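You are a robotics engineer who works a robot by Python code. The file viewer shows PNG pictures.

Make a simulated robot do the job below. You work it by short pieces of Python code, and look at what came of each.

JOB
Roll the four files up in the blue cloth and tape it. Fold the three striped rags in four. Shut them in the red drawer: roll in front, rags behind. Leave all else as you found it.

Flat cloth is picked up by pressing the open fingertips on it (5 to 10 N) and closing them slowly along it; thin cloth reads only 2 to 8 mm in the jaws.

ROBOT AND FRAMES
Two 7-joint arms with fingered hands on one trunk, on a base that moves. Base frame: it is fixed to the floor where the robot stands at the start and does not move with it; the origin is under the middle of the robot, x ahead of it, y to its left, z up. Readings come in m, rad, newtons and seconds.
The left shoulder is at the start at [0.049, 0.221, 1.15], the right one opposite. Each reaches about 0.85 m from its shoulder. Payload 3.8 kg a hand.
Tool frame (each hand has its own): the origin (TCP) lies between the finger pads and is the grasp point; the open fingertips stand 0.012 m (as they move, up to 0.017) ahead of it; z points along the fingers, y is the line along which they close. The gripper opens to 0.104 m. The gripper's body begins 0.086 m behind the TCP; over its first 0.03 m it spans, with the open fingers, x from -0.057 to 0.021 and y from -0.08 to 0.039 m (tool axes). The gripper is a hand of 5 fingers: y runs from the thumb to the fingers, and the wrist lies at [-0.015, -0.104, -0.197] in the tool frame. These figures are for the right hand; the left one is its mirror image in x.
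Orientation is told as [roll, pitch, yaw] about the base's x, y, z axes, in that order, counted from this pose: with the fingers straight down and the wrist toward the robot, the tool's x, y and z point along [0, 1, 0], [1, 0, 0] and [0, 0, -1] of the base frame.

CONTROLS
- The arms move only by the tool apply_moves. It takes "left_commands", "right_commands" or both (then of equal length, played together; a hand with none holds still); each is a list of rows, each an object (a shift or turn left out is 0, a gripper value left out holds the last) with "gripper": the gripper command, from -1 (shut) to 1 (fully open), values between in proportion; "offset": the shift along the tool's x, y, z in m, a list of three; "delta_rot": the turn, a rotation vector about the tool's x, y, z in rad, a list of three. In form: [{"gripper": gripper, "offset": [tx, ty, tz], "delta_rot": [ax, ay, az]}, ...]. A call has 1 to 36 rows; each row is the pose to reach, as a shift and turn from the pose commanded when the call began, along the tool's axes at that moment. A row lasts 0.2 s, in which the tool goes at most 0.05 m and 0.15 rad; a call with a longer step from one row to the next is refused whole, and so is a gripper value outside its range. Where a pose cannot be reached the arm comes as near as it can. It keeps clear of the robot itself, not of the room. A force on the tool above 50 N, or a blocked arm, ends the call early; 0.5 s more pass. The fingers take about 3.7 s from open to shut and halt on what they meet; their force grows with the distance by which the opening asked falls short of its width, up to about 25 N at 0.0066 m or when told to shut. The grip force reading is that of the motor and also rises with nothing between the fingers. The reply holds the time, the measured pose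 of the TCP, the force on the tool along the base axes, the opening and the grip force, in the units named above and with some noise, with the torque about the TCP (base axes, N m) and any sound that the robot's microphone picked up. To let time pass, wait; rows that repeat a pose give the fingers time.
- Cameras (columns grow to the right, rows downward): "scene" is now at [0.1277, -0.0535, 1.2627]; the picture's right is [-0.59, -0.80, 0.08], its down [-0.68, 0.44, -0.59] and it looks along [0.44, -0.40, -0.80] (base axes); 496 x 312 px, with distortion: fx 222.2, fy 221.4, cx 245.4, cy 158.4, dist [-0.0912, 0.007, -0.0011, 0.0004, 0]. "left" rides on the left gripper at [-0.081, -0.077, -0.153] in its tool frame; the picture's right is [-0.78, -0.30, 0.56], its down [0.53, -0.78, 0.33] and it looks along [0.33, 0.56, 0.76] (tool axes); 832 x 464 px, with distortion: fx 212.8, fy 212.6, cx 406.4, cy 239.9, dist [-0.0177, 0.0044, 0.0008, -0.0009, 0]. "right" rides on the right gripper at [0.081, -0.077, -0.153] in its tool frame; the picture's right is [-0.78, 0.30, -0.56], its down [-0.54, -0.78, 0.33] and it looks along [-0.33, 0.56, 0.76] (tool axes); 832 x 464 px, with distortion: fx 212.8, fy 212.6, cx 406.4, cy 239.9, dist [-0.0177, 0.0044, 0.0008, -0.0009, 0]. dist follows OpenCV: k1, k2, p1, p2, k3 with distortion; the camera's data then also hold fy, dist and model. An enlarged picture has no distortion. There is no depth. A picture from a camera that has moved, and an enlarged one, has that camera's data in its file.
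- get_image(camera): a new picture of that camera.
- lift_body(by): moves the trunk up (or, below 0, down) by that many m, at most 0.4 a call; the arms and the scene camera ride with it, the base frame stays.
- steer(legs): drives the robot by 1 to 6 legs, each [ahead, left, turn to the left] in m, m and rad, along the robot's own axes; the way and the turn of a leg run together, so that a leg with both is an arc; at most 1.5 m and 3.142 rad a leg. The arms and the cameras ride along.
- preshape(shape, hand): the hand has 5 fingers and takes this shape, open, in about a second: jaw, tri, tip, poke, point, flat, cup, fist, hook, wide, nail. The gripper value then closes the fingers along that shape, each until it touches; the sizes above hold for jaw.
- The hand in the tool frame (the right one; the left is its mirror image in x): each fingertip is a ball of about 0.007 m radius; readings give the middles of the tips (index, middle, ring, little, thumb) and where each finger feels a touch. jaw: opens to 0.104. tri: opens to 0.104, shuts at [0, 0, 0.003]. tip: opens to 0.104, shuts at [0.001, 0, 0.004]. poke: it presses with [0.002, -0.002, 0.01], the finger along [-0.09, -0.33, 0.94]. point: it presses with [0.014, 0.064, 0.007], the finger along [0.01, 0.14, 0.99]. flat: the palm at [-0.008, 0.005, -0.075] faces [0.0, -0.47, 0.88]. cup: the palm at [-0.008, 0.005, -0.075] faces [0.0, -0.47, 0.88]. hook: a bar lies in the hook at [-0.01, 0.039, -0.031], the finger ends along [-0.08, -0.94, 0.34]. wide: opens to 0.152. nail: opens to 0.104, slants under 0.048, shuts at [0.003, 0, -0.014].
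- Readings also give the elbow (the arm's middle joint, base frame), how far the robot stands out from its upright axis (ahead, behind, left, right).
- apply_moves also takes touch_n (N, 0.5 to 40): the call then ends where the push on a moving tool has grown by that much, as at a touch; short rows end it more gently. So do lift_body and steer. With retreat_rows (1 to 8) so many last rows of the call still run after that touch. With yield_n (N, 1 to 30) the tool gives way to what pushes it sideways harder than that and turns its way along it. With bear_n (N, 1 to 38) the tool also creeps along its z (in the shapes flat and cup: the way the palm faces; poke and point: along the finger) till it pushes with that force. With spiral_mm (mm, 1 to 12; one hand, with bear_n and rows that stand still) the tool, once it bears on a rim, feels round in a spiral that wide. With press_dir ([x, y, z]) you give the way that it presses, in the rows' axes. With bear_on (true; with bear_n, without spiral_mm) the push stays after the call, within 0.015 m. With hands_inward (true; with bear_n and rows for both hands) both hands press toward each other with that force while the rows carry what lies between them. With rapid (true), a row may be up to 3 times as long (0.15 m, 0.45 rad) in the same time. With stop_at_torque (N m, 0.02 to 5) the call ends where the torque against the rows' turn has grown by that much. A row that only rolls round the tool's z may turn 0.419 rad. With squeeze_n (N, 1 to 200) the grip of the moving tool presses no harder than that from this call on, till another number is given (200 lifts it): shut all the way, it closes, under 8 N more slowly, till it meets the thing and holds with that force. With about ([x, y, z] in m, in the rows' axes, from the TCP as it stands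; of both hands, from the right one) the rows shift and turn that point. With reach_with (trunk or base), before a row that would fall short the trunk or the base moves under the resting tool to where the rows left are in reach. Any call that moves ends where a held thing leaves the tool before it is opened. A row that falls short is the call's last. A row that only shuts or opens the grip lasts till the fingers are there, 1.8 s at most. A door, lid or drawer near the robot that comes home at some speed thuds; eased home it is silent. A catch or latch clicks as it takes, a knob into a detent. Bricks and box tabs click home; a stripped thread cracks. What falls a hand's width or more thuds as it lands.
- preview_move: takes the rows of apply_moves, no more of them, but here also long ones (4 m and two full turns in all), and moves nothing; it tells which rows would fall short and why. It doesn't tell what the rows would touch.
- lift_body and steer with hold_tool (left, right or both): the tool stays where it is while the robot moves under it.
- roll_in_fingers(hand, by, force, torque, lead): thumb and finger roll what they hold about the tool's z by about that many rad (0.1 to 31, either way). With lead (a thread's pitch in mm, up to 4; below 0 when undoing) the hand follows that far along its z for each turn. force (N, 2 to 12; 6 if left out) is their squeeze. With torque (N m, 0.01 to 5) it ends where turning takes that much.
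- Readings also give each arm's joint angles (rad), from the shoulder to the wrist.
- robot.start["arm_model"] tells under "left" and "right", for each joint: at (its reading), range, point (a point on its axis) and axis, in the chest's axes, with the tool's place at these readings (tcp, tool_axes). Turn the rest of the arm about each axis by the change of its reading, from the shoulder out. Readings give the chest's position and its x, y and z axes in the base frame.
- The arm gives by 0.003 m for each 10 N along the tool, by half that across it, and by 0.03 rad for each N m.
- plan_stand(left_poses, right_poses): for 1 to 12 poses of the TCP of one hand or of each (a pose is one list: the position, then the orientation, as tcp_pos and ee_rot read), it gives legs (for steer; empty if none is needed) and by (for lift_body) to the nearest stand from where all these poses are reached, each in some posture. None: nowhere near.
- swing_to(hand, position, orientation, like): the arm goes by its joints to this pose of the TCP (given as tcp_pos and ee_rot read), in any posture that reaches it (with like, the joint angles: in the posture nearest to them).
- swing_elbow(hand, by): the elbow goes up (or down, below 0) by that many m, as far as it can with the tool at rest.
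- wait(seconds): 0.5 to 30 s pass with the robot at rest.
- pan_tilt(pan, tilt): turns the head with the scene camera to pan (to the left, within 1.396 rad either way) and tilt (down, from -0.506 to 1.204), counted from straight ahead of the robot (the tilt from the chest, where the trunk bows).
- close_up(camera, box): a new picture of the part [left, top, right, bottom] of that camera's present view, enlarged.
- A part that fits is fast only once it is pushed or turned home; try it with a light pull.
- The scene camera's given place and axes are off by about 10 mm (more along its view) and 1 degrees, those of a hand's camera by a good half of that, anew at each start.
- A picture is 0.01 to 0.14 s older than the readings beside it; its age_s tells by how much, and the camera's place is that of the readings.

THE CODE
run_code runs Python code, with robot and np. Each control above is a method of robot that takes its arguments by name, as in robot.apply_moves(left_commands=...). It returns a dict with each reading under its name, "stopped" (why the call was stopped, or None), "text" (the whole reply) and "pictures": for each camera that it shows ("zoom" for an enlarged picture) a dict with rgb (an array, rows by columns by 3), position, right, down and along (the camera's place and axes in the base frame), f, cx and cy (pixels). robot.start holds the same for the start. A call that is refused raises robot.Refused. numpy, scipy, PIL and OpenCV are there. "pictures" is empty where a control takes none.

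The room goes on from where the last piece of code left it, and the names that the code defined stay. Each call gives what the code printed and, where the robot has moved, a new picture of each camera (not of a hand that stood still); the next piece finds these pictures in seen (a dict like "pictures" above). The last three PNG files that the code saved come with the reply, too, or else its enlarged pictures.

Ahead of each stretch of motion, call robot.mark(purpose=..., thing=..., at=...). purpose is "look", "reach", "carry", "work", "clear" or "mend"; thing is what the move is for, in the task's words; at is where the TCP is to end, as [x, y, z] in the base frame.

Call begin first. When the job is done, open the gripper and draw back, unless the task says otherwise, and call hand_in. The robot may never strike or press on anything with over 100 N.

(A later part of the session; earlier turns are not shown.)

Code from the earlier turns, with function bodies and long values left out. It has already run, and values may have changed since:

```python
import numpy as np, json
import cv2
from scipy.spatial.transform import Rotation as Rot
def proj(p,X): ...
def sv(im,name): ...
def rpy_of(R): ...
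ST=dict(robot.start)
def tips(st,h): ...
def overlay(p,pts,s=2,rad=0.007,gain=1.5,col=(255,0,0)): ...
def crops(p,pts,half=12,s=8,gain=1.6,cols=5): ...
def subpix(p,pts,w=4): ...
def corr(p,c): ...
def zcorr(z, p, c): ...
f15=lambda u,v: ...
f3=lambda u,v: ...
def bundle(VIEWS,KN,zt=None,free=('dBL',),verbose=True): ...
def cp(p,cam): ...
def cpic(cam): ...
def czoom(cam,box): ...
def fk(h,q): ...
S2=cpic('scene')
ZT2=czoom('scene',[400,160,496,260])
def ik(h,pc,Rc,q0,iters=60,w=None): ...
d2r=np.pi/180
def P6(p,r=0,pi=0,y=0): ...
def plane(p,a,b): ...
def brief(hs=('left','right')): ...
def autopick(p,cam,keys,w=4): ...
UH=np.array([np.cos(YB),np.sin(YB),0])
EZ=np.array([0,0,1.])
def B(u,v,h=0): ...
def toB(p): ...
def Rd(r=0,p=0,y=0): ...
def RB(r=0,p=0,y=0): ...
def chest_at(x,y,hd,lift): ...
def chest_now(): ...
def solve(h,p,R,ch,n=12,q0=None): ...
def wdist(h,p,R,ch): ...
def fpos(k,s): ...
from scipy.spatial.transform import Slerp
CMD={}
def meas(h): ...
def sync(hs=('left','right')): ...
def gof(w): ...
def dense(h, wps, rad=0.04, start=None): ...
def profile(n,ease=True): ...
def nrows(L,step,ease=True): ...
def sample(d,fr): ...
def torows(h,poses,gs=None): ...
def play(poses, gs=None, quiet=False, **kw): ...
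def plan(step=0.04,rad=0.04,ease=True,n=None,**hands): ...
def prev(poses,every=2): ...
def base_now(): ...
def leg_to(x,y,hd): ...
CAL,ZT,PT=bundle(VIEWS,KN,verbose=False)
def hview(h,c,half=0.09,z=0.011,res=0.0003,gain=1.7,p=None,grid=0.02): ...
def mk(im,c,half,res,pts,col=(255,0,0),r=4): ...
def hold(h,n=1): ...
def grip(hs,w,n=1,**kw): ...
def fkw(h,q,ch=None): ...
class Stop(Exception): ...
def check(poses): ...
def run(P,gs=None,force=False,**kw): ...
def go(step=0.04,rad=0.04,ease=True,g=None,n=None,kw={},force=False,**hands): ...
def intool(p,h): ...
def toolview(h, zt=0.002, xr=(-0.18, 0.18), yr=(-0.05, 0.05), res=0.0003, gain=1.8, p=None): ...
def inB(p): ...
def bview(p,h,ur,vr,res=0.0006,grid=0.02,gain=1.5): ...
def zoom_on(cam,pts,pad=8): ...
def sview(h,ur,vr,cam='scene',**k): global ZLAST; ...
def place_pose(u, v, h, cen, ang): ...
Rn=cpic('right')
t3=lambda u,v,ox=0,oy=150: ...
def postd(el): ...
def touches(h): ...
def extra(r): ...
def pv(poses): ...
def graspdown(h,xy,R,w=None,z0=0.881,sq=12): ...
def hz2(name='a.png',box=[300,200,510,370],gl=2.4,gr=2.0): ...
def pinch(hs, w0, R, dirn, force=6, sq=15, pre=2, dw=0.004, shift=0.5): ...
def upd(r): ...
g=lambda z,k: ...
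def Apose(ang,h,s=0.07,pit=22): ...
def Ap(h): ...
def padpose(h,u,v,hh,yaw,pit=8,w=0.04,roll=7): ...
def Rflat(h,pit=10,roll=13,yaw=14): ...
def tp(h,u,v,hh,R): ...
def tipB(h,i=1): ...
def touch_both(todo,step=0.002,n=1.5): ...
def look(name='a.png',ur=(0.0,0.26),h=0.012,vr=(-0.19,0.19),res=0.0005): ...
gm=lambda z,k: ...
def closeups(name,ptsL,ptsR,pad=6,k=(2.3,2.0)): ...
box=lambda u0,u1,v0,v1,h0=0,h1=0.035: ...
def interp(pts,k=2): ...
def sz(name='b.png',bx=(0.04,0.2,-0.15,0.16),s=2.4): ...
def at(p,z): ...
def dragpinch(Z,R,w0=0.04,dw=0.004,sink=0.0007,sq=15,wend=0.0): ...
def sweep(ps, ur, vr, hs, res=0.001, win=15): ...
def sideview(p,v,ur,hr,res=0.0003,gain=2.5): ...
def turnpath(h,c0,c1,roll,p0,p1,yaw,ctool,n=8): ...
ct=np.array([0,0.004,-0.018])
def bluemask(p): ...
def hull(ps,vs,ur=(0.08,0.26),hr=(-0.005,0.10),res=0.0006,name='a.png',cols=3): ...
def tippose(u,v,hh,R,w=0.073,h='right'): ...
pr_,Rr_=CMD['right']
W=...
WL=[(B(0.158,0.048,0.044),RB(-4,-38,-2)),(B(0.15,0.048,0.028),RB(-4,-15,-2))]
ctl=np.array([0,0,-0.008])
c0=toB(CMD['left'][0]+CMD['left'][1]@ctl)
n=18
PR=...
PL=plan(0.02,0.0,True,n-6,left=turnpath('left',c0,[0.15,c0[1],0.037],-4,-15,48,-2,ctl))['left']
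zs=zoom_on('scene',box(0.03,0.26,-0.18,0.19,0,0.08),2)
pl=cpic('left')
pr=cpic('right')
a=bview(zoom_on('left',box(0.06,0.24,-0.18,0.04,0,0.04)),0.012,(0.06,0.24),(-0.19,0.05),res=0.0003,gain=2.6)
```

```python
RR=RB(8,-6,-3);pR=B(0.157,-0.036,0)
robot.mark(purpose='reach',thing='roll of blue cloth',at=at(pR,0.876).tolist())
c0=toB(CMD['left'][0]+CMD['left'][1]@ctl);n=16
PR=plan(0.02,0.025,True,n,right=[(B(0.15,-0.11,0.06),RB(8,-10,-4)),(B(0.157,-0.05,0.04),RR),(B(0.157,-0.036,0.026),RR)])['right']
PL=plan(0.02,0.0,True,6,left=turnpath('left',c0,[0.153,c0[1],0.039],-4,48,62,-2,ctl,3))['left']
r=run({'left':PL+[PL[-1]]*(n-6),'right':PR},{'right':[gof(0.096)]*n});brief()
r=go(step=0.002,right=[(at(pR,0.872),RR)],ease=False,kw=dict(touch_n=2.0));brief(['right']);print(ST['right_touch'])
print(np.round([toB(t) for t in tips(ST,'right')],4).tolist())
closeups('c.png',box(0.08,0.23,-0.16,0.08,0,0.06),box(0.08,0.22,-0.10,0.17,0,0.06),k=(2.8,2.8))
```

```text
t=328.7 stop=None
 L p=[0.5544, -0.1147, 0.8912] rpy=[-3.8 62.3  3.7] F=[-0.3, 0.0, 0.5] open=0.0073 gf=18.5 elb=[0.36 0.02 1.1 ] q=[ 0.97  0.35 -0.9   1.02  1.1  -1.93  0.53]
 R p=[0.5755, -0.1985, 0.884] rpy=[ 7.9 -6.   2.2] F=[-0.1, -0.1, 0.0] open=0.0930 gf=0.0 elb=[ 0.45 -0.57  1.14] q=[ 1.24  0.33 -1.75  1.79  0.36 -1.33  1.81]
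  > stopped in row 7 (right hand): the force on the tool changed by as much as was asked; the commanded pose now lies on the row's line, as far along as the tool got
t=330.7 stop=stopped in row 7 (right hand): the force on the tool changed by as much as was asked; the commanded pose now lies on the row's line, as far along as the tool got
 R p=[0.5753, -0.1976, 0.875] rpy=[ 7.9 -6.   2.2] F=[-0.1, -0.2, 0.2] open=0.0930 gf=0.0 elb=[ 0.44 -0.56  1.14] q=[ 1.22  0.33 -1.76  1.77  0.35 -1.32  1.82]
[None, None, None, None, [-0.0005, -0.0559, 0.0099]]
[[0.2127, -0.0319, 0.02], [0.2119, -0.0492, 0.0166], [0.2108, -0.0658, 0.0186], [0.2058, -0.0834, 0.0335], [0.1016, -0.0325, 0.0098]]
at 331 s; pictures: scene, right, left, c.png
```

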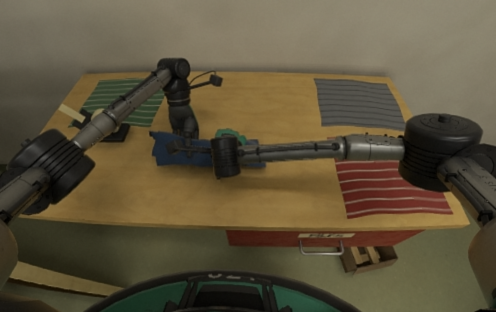

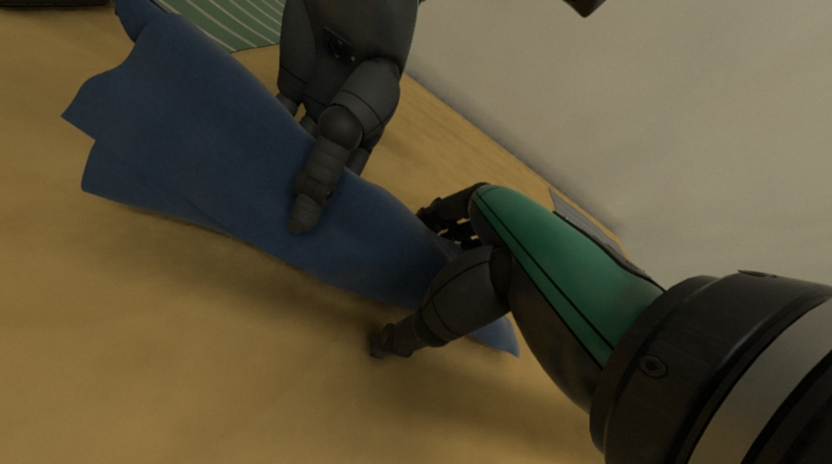

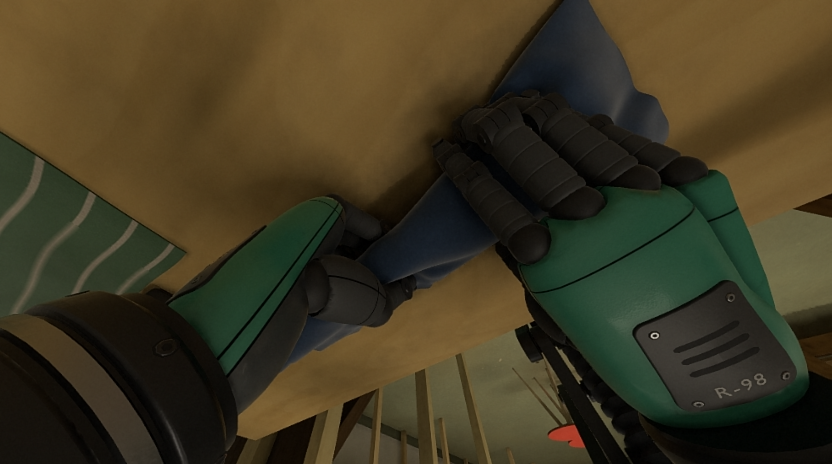

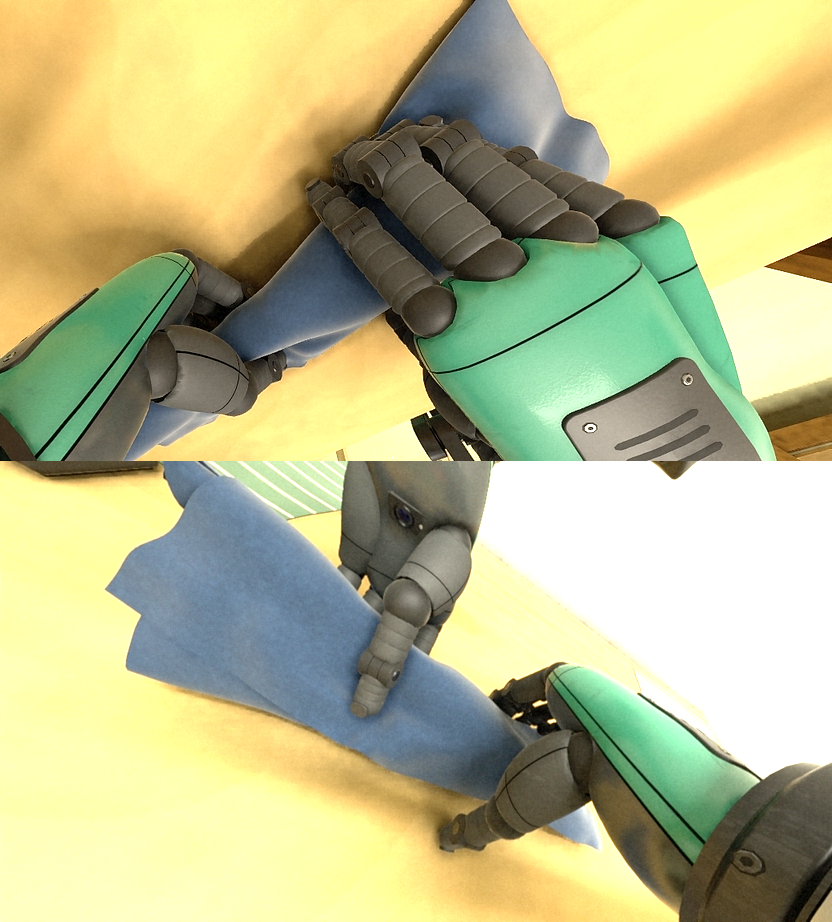

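```python
robot.mark(purpose='work',thing='grip the roll',at=B(0.163,-0.036,0.015).tolist())
p0=at(CMD['right'][0],0.8755)
ws=np.arange(0.088,0.05,-0.0055)
P=[(p0+(UH*0.007-EZ*0.002)*(i+1)/len(ws),RR) for i in range(len(ws))];G=[gof(w) for w in ws]
P+=[P[-1]]*4;G+=[-1]*4
r=play({'right':P},{'right':G},squeeze_n=16);brief();print(ST['right_touch'])
print(np.round([toB(t) for t in tips(ST,'right')],4).tolist())
closeups('c.png',box(0.08,0.23,-0.16,0.08,0,0.06),box(0.08,0.22,-0.10,0.17,0,0.06),k=(2.8,2.8))
```

```text
> left_mean force: [0.36, 0.82, 0.88]
  > right_mean force: [-2.51, -0.95, 1.65]
t=334.1 stop=None
 L p=[0.5542, -0.1144, 0.8916] rpy=[-4.3 62.1  3.3] F=[0.4, 1.3, 0.9] open=0.0071 gf=5.4 elb=[0.36 0.02 1.1 ] q=[ 0.97  0.35 -0.9   1.02  1.1  -1.93  0.53]
 R p=[0.5809, -0.1976, 0.8736] rpy=[ 7.9 -5.8  2.4] F=[-2.8, -1.3, 1.8] open=0.0371 gf=16.2 elb=[ 0.44 -0.56  1.14] q=[ 1.22  0.32 -1.75  1.75  0.35 -1.3   1.8 ]
[None, None, None, None, [-0.0028, -0.0238, 0.0038]]
[[0.1887, -0.0313, 0.0161], [0.1834, -0.0478, 0.0142], [0.1855, -0.0646, 0.0143], [0.1928, -0.0814, 0.0251], [0.1376, -0.0346, 0.0108]]
at 335 s; pictures: scene, right, c.png
```

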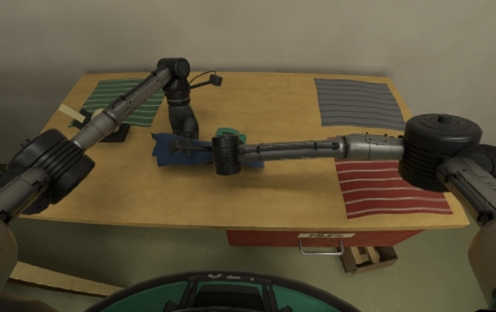

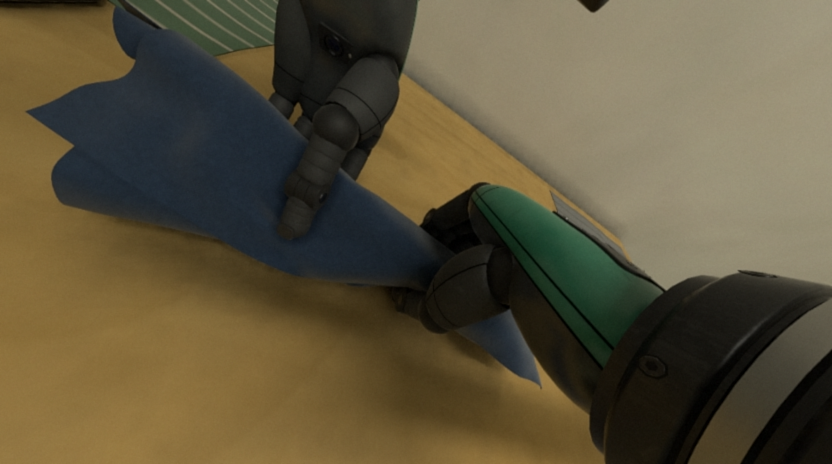

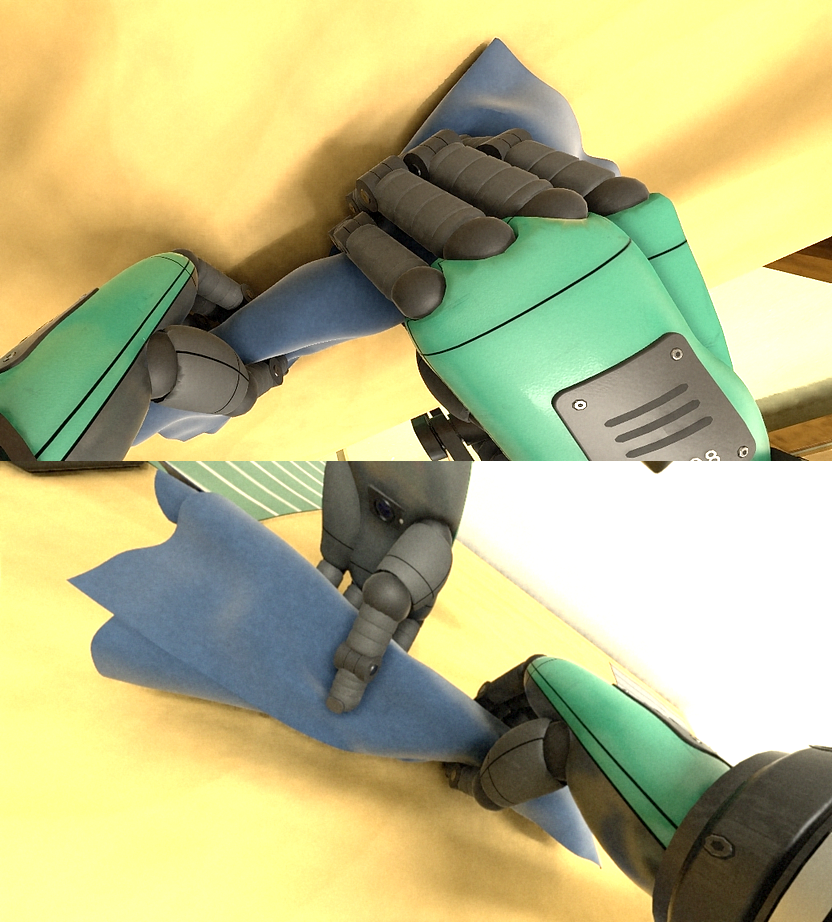

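```python
robot.mark(purpose='clear',thing='roll of blue cloth (handed to the right hand)',at=B(0.20,0.15,0.11).tolist())
pl_,Rl_=CMD['left']
r=play({'left':[(pl_+EZ*0.003,Rl_),(pl_+EZ*0.006,Rl_),(pl_+EZ*0.009,Rl_),(pl_+EZ*0.011,Rl_),(pl_+EZ*0.011,Rl_)]},{'left':[gof(0.05)]*5});brief()
tl=lambda u,v,hh,R:tippose(u,v,hh,R,0.055,'left')
print(np.round([toB(t) for t in tips(ST,'left')],4).tolist())
go(step=0.012,rad=0.02,left=[tl(0.185,0.06,0.015,RB(-4,56,-2)),tl(0.225,0.062,0.018,RB(-4,42,-2)),tl(0.245,0.08,0.05,RB(-4,25,-2)),(B(0.19,0.16,0.12),RB(0,0,0))],g={'left':0.055});brief();print(ST['right_touch'])
Z=sz('b.png',(0.03,0.24,-0.18,0.19),2)
closeups('c.png',box(0.08,0.23,-0.16,0.17,0,0.06),box(0.08,0.22,-0.10,0.17,0,0.06),k=(2.8,2.8))
```

```text
t=337.0 stop=None
 L p=[0.5545, -0.1147, 0.9025] rpy=[-3.9 62.2  3.6] F=[0.0, -0.1, 0.7] open=0.0517 gf=0.0 elb=[0.37 0.03 1.11] q=[ 1.02  0.39 -0.99  1.04  1.2  -1.91  0.56]
 R p=[0.5821, -0.1977, 0.8727] rpy=[ 7.9 -6.3  2.3] F=[-0.9, -0.5, -0.1] open=0.0211 gf=15.6 elb=[ 0.44 -0.56  1.14] q=[ 1.22  0.32 -1.76  1.75  0.34 -1.3   1.81]
[[0.1564, 0.0423, 0.0134], [0.1561, 0.0597, 0.0131], [0.1597, 0.0763, 0.0144], [0.1702, 0.0918, 0.0178], [0.1257, 0.0493, 0.0725]]
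t=344.1 stop=None
 L p=[0.5874, 0.0009, 0.9762] rpy=[0.  0.5 5.5] F=[0.0, -0.4, 0.3] open=0.0547 gf=0.0 elb=[0.21 0.19 1.16] q=[ 0.7   1.17 -0.8   2.07  0.79 -1.19  0.84]
 R p=[0.5824, -0.1977, 0.8727] rpy=[ 7.9 -6.2  2.3] F=[-0.1, -0.2, 0.0] open=0.0182 gf=6.7 elb=[ 0.44 -0.56  1.14] q=[ 1.22  0.32 -1.76  1.75  0.34 -1.3   1.81]
None
at 344 s; pictures: scene, right, left, b.png, c.png
```

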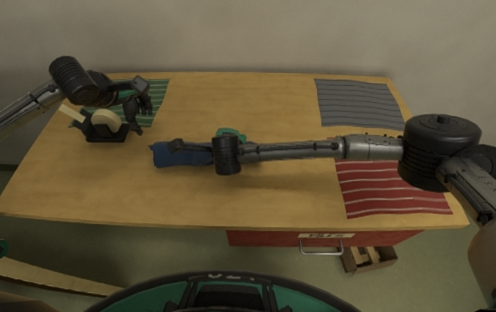

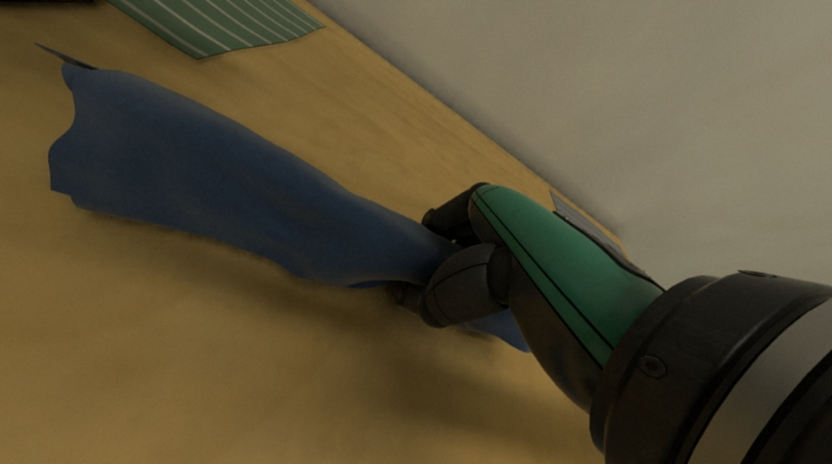

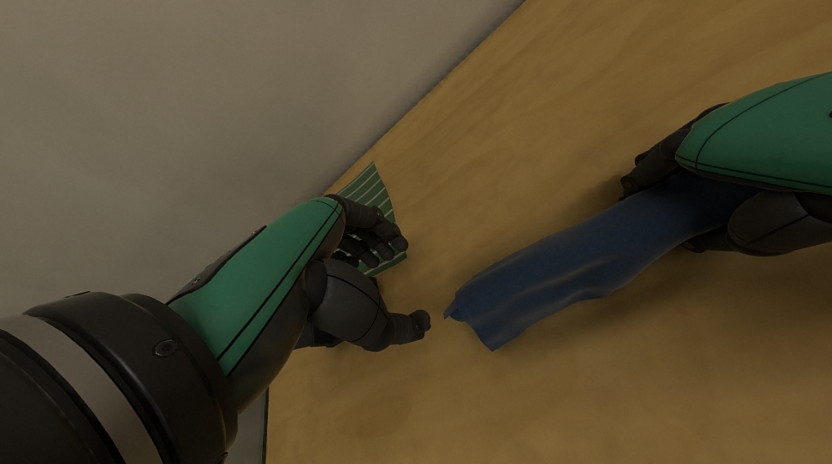

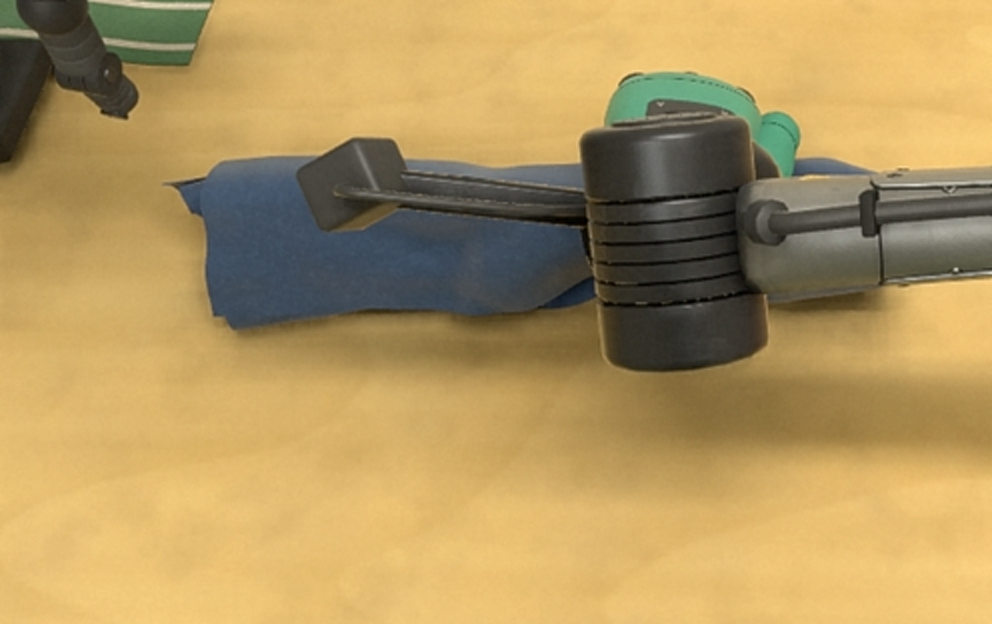

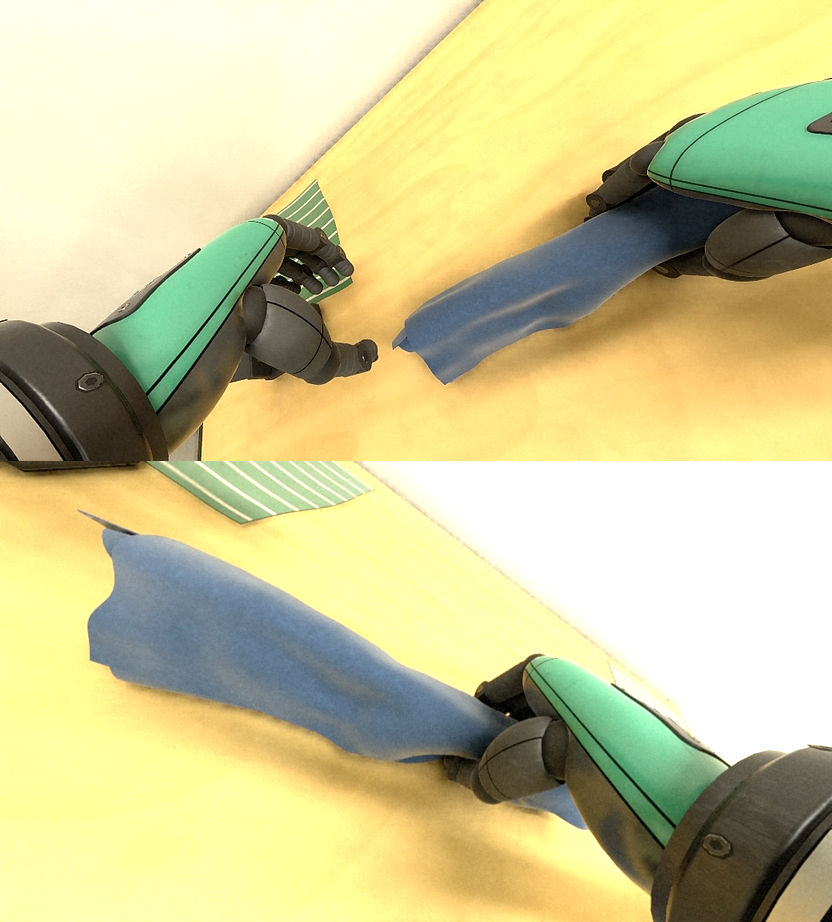

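```python
robot.mark(purpose='work',thing='roll the files up in the blue cloth',at=B(0.125,-0.036,0.04).tolist())
r=play({'right':hold('right',2)},{'right':[-1]*2},squeeze_n=18);brief(['right']);print(ST['right_touch'])
c0=toB(CMD['right'][0]+CMD['right'][1]@ct);print(c0)
W=turnpath('right',c0+[0,0,0.004],[0.14,c0[1],0.045],8,-6,62,-3,ct)
go(step=0.022,rad=0.0,right=W);brief(['right']);print(ST['right_touch'],ST['right_ft_torque'])
Z=sz('b.png',(0.03,0.24,-0.18,0.19),2)
closeups('c.png',box(0.08,0.2,-0.16,0.17,0,0.06),box(0.08,0.2,-0.06,0.17,0,0.06),k=(3.0,2.6))
```

```text
> left_mean force: [0.06, -0.31, 0.32]
  > right_mean force: [-0.14, -0.15, -0.11]
t=345.3 stop=None
 R p=[0.5817, -0.1975, 0.8733] rpy=[ 7.9 -6.2  2.3] F=[-0.1, -0.2, -0.1] open=0.0172 gf=7.6 elb=[ 0.44 -0.56  1.14] q=[ 1.22  0.32 -1.75  1.75  0.34 -1.3   1.81]
None
[ 0.1662 -0.0383  0.0336]
t=349.9 stop=None
 R p=[0.5402, -0.2006, 0.8985] rpy=[ 8.2 61.9  2.5] F=[0.7, -0.7, -3.3] open=0.0167 gf=18.1 elb=[ 0.44 -0.48  1.14] q=[ 1.21  0.03 -1.4   0.85  1.56 -1.61  0.96]
[None, None, None, None, [0.0023, -0.0026, -0.0046]] [0.0, 0.2, -0.05]
at 350 s; pictures: scene, right, b.png, c.png
```

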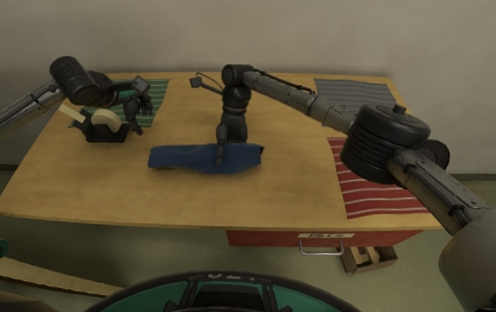

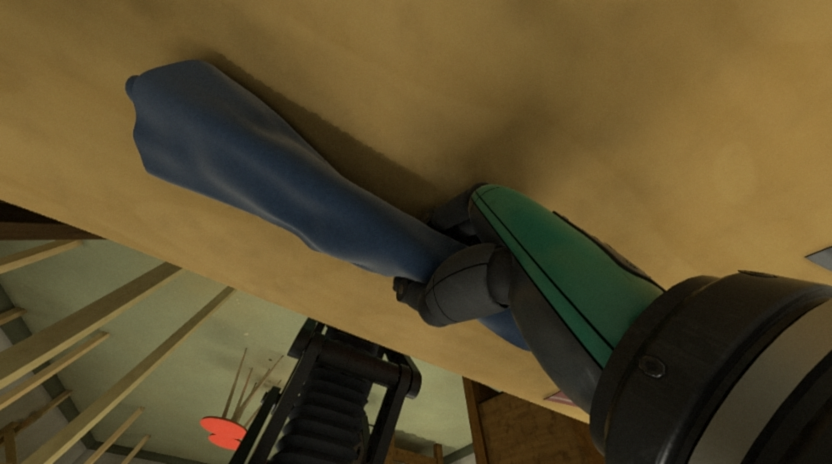

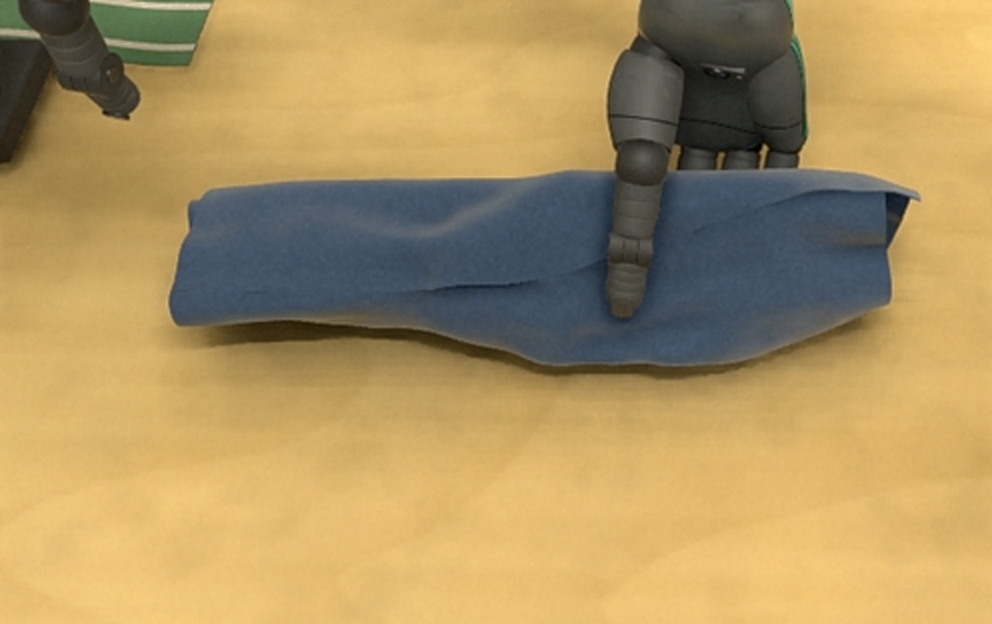

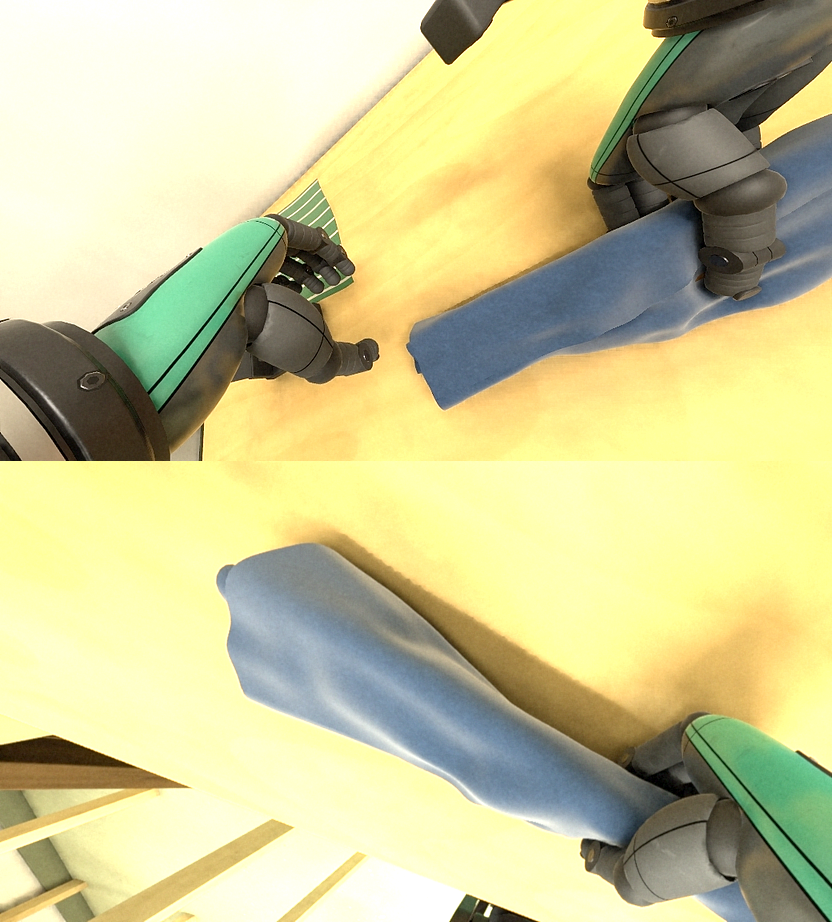

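```python
z=czoom('scene',[45,85,145,150]);sv(gm(z,1.9),'a.png');print(z['rgb'].shape,toB(z['position']))
pl=cpic('left');sv(gm(pl,2.5),'b.png')
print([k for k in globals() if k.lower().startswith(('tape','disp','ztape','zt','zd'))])
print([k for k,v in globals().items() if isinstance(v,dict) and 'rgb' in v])
```

```text
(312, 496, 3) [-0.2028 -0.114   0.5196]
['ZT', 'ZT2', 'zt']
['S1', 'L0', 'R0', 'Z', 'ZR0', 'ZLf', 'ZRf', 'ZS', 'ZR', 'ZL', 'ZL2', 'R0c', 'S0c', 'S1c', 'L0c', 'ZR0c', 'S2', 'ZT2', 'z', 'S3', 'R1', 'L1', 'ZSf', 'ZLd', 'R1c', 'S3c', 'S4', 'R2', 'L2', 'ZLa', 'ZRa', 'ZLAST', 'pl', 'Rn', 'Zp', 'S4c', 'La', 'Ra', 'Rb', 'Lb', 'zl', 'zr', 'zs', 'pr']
at 350 s; pictures: a.png, b.png
```

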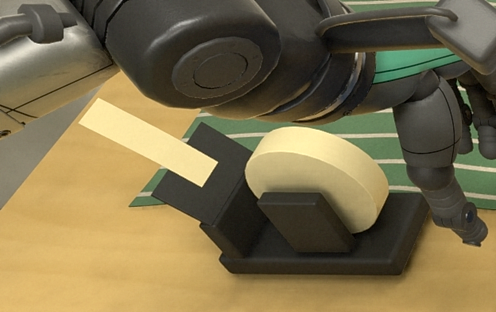

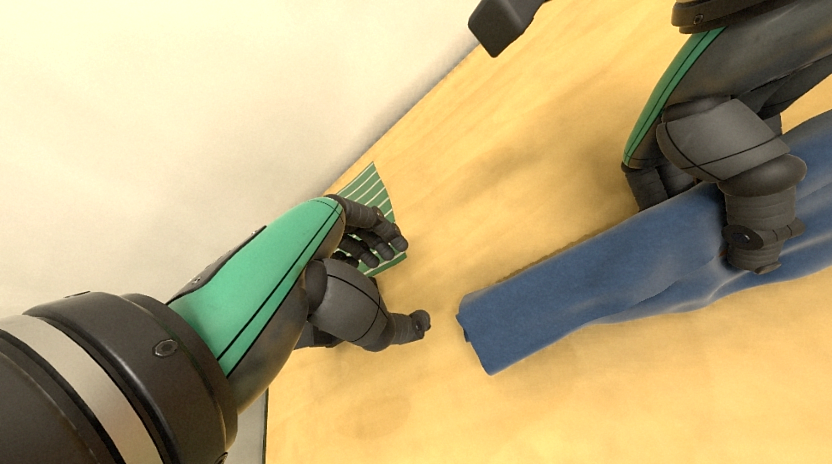

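```python
ZTn=z
c=np.array([0.61,0.27,0.93]);T=[];names=[]
def virt(p,c,half=0.14,n=420):
    # re-aim the picture at point c (a pinhole view, upright)
    pos=np.array(p['position']);a=c-pos;d=np.linalg.norm(a);a/=d;rt=np.cross(a,EZ);rt/=np.linalg.norm(rt);dn=np.cross(a,rt)
    g=np.linspace(-half,half,n);X,Y=np.meshgrid(g,g);P=c+X.ravel()[:,None]*rt+Y.ravel()[:,None]*dn
    uv=proj(p,P).reshape(n,n,2).astype(np.float32)
    return cv2.remap(np.ascontiguousarray(p['rgb']),uv[...,0],uv[...,1],cv2.INTER_CUBIC),(lambda x,y:(pos,(c+(x/(n-1)*2-1)*half*rt+(y/(n-1)*2-1)*half*dn-pos)))
for k,v in list(globals().items()):
    if isinstance(v,dict) and 'rgb' in v:
        cc=(c-np.array(v['position']))@np.array(v['along'])
        if cc<=0.02: continue
        uv=proj(v,[c])[0];H,W=v['rgb'].shape[:2]
        if 0<uv[0]<W and 0<uv[1]<H:
            im,_=virt(v,c,n=250);im=np.clip(im*(110/max(im.mean(),1)),0,255).astype(np.uint8).copy();cv2.putText(im,k,(4,14),0,0.5,(255,0,0),2);T.append(im);print(k,np.round(v['position'],3),round(v['f']))
while len(T)%5:T.append(T[0]*0)
sv(np.vstack([np.hstack(T[i:i+5]) for i in range(0,len(T),5)]),'a.png')
```

```text
S1 [0.145 0.032 1.268] 222
L0 [ 0.48  -0.139  1.074] 213
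S1c [0.137 0.015 1.276] 222
L0c [ 0.482 -0.137  1.07 ] 213
S2 [0.11  0.078 1.306] 222
ZT2 [0.11  0.078 1.306] 575
z [ 0.224 -0.309  1.378] 928
S3 [ 0.103 -0.     1.368] 222
L1 [ 0.48  -0.139  1.174] 213
S3c [ 0.09  -0.014  1.379] 222
S4 [ 0.277 -0.237  1.368] 222
L2 [ 0.666 -0.34   1.174] 213
pl [ 0.523 -0.086  1.125] 213
Rn [ 0.604 -0.431  1.065] 213
S4c [ 0.266 -0.251  1.379] 222
La [ 0.413 -0.096  1.076] 213
Lb [ 0.402 -0.067  1.081] 213
ZTn [ 0.224 -0.309  1.378] 928
at 350 s; pictures: a.png
```

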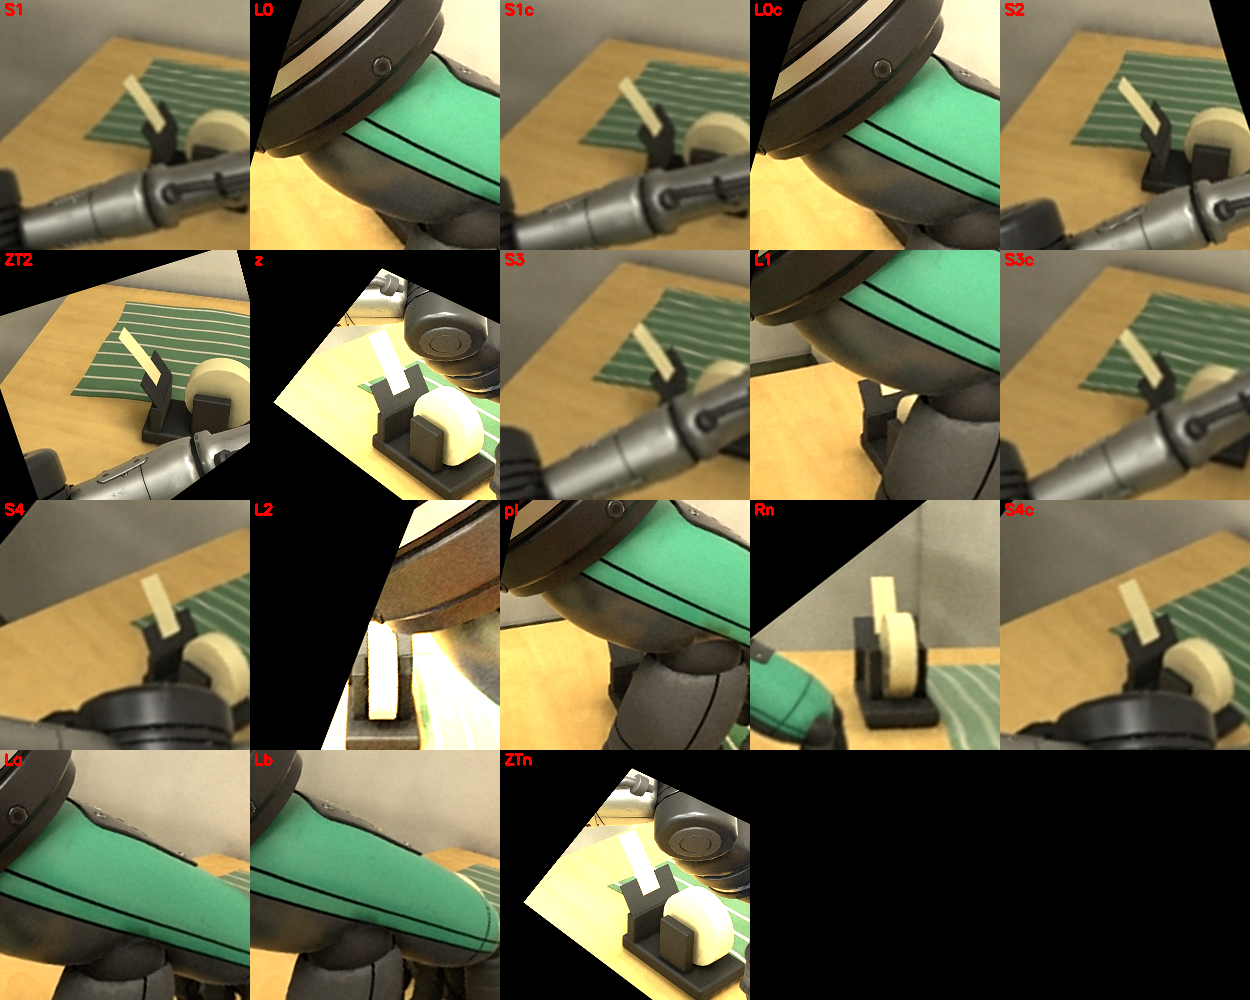

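```python
ZT2c=zcorr(ZT2,S2,CAL['scene'])
c=np.array([0.61,0.285,0.965]);V={}
ims=[]
for k,p,g in(('a',ZT2c,1.6),('b',ZTn,1.5),('c',Rn,2.2)):
    im,f=virt(p,c,half=0.075,n=440);V[k]=f;im=np.clip(im*g,0,255).astype(np.uint8).copy()
    for t in range(0,440,40): cv2.line(im,(t,0),(t,6),(255,0,0));cv2.line(im,(0,t),(6,t),(255,0,0))
    ims.append(im)
sv(np.hstack(ims),'a.png')
```

```text
at 350 s; pictures: a.png
```

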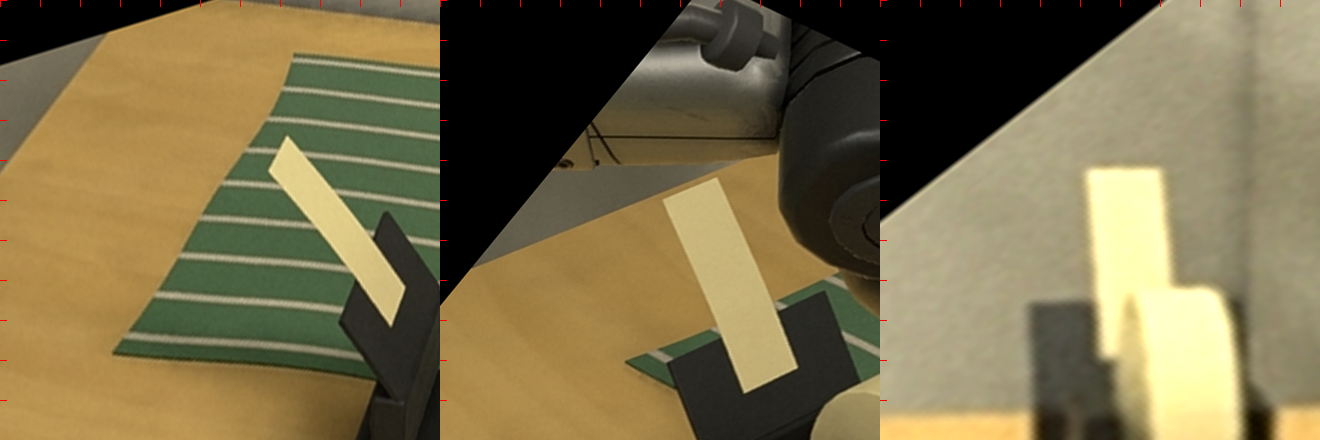

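```python
def trir(rays):
    A=np.zeros((3,3));b=np.zeros(3)
    for o,d in rays:
        d=d/np.linalg.norm(d);M=np.eye(3)-np.outer(d,d);A+=M;b+=M@o
    x=np.linalg.solve(A,b);return x,[round(float(np.linalg.norm(np.cross(x-o,d/np.linalg.norm(d)))),4) for o,d in rays]
obs={'tipN':dict(a=(268,170),b=(223,200),c=(206,169)),'tipF':dict(a=(288,135),b=(277,177),c=(282,168)),
 'rootN':dict(a=(391,327),b=(304,393),c=(220,358)),'rootF':dict(a=(406,288),b=(358,367)),
 'plN':dict(a=(339,322),b=(226,364),c=(149,305)),'plF':dict(a=(387,211),b=(385,291),c=(362,300))}
TP={}
for k,o in obs.items():
    x,e=trir([V[c_](*xy) for c_,xy in o.items()]);TP[k]=x;print(k,np.round(x,4),np.round(toB(x),4),e)
tip=(TP['tipN']+TP['tipF'])/2;root=(TP['rootN']+TP['rootF'])/2;pe=(TP['plN']+TP['plF'])/2
ax=(tip-root);print('len',np.linalg.norm(ax),'width',np.linalg.norm(TP['tipN']-TP['tipF']));ax/=np.linalg.norm(ax);print(ax,np.degrees(np.arcsin(ax[2])),np.degrees(np.arctan2(ax[1],ax[0])),'free',(tip-pe)@ax,(TP['plF']-TP['plN']))
```

```text
tipN [0.6044 0.267  0.9863] [0.2291 0.4243 0.1283] [0.0054, 0.0049, 0.0021]
tipF [0.6292 0.2707 0.986 ] [0.2541 0.4256 0.128 ] [0.0054, 0.0055, 0.0022]
rootN [0.6088 0.2232 0.9323] [0.2294 0.3803 0.0743] [0.0062, 0.0054, 0.0027]
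rootF [0.624  0.2207 0.9408] [0.2443 0.3763 0.0828] [0.0046, 0.0046]
plN [0.5855 0.2337 0.9467] [0.2072 0.3928 0.0887] [0.0059, 0.006, 0.0025]
plF [0.6548 0.2422 0.9471] [0.277  0.3949 0.0891] [0.0064, 0.0054, 0.0025]
len 0.06826026799490735 width 0.02511359417349829
[0.0066 0.6868 0.7269] 46.62322609388131 89.45036621414278 free 0.04971553859671176 [0.0693 0.0085 0.0003]
at 350 s; pictures: none, as the robot has not moved
```

```python
axT=np.array([0,np.cos(47*d2r),np.sin(47*d2r)]);wT=np.array([1.,0,0])
Rzz=Rot.from_euler('z',4*d2r).as_matrix();axT=Rzz@axT;wT=Rzz@wT;nT=np.cross(wT,axT);print(nT)
def Rstrip(s,y,phi):
    # s: direction of the strip away from the pinch, y: its sticky normal; phi: the hand's swing about y
    x0=np.cross(y,s);z=np.cos(phi*d2r)*s-np.sin(phi*d2r)*x0
    return np.stack([np.cross(y,z),y,z],1)
ch=chest_now();q=ST['left_joint angles'];print(q)
for phi in(20,30,40,50):
    R=Rstrip(-axT,-nT,phi);p=tip-axT*0.008
    print('pick',phi,np.round(R[:,2],2),round(wdist('left',p,R,ch),3))
    P=plan(0.04,0.03,True,None,left=[(p-R[:,2]*0.07+EZ*0.02,R),(p,R)]);print(check(P))
    S=solve('left',p,R,ch,n=5,q0=q);print([(round(a,2),np.round(qq,1).tolist(),np.round(e,2).tolist()) for a,qq,e in S][:2])
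    for al in(25,40):
        s=-UH*np.cos(al*d2r)-EZ*np.sin(al*d2r);y=UH*np.sin(al*d2r)-EZ*np.cos(al*d2r);R2=Rstrip(s,y,phi);p2=B(0.17,0.03,0.08)
        S=[x for x in solve('left',p2,R2,ch,n=5,q0=q) if x[1][5]<0];print('   lay',al,round(wdist('left',p2,R2,ch),3),np.round(toB(p2+R2@[-0.081,-0.077,-0.153]),3),[(round(a,2),np.round(qq,1).tolist(),np.round(e,2).tolist()) for a,qq,e in S][:1])
print(toB(cpic('right')['position']))
```

```text
[ 0.051  -0.7296  0.682 ]
[0.705, 1.166, -0.796, 2.07, 0.789, -1.189, 0.838]
pick 20 [ 0.39 -0.62 -0.69] 0.559
True
[(0.84, [1.4, 1.3, -1.5, 1.1, -1.5, 1.2, -1.6], [0.22, 0.2, 1.23]), (0.62, [0.8, 1.1, -0.6, 1.1, 1.3, -1.4, 1.6], [0.23, 0.18, 1.17])]
   lay 25 0.579 [0.293 0.006 0.222] [(0.13, [1.1, 0.4, -0.9, 0.9, 1.4, -1.9, 0.7], [0.37, 0.03, 1.12])]
   lay 40 0.526 [0.252 0.006 0.249] [(0.72, [1.6, 0.7, -1.8, 1.3, 2.0, -1.3, 0.8], [0.37, 0.1, 1.23])]
pick 30 [ 0.54 -0.55 -0.63] 0.531
True
[(0.93, [0.8, 1.3, -0.8, 1.3, -1.6, 1.1, -1.4], [0.19, 0.2, 1.2]), (0.85, [0.6, 1.3, -0.5, 1.3, 1.4, -1.2, 1.8], [0.19, 0.2, 1.18])]
   lay 25 0.566 [0.294 0.036 0.223] [(0.29, [1.1, 0.5, -1.0, 1.1, 1.6, -1.7, 0.9], [0.36, 0.07, 1.13])]
   lay 40 0.516 [0.253 0.036 0.25 ] [(0.39, [0.9, 0.6, -0.8, 1.4, 1.4, -1.6, 0.9], [0.32, 0.09, 1.1])]
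pick 40 [ 0.68 -0.48 -0.56] 0.504
True
[(1.02, [0.5, 1.4, -0.6, 1.5, 1.4, -0.9, 2.0], [0.16, 0.21, 1.2]), (0.35, [0.8, 0.1, 0.9, 1.5, -0.1, -1.7, 1.1], [0.33, -0.0, 1.05])]
   lay 25 0.551 [0.291 0.066 0.221] [(0.62, [1.3, 0.7, -1.6, 1.2, 2.1, -1.4, 0.9], [0.35, 0.11, 1.18])]
   lay 40 0.506 [0.25  0.066 0.248] [(0.76, [1.1, 0.8, -1.3, 1.4, 1.8, -1.3, 0.9], [0.31, 0.13, 1.16])]
pick 50 [ 0.79 -0.38 -0.47] 0.48
True
[(0.94, [1.2, 1.5, -1.5, 1.6, -1.8, 0.6, -0.8], [0.15, 0.21, 1.24]), (0.94, [0.4, 1.5, -0.6, 1.6, -1.8, 0.6, -0.9], [0.14, 0.21, 1.23])]
   lay 25 0.535 [0.283 0.095 0.218] [(0.66, [1.1, 0.8, -1.3, 1.3, 2.0, -1.3, 1.0], [0.32, 0.12, 1.15])]
   lay 40 0.495 [0.243 0.095 0.242] [(0.64, [0.7, 0.8, -0.7, 1.5, 1.6, -1.4, 1.0], [0.27, 0.12, 1.09])]
[0.2227 0.0131 0.1781]
at 350 s; pictures: scene
```

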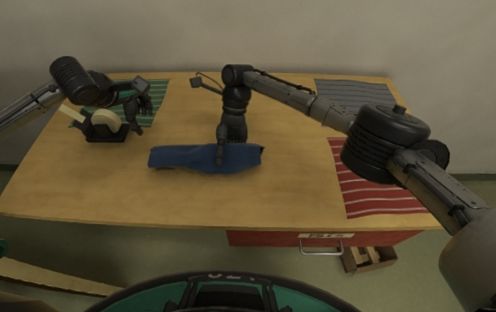

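```python
PHI=40;Rp=Rstrip(-axT,-nT,PHI);pg=tip-axT*0.008
robot.mark(purpose='reach',thing='strip of tape',at=pg.tolist())
r=upd(robot.preshape(shape='tip',hand='left'));extra(r);print(ST['left_fingertips'],ST['left_opening'])
Rm=Slerp([0,1],Rot.from_matrix([CMD['left'][1],Rp]))(0.45).as_matrix()
go(step=0.04,rad=0.05,left=[(B(0.18,0.29,0.21),Rm),(pg-Rp[:,2]*0.075+EZ*0.02,Rp),(pg-Rp[:,2]*0.055,Rp)],g={'left':0.05});brief();print(ST['left_fingertips'],postd(ST['left_elbow']))
pl=cpic('left');zl=zoom_on('left',[tip+d for d in(0.05*EZ,-0.07*EZ,0.05*wT,-0.05*wT,0.06*axT,-0.09*axT)],6);zs=czoom('scene',[35,70,135,140])
sv(gm(zl,2.2),'a.png');sv(cv2.resize(gm(zs,1.9),None,fx=1.7,fy=1.7,interpolation=cv2.INTER_CUBIC),'b.png')
```

```text
[[0.0002, 0.0586, 0.0022], [0.01, -0.0043, -0.0431], [0.024, -0.0075, -0.0525], [0.0374, -0.0094, -0.0562], [0.0001, -0.0591, 0.0022]] 0.0979
t=356.0 stop=None
 L p=[0.5767, 0.2898, 1.009] rpy=[-39.8  43.   94.2] F=[0.4, -0.3, 0.4] open=0.0491 gf=0.0 elb=[0.13 0.21 1.26] q=[ 0.57  1.62 -0.77  1.51  1.68 -0.8   1.89]
 R p=[0.5403, -0.2005, 0.8987] rpy=[ 8.2 61.8  2.5] F=[0.6, -0.7, -3.4] open=0.0165 gf=17.5 elb=[ 0.44 -0.48  1.14] q=[ 1.21  0.03 -1.4   0.85  1.56 -1.61  0.96]
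[[0.0003, 0.0318, 0.0046], [0.0095, -0.0037, -0.0467], [0.0249, -0.0067, -0.0554], [0.0365, -0.0092, -0.0617], [-0.0004, -0.0328, 0.0033]] 0.11153389619304081
at 358 s; pictures: scene, left, a.png, b.png
```

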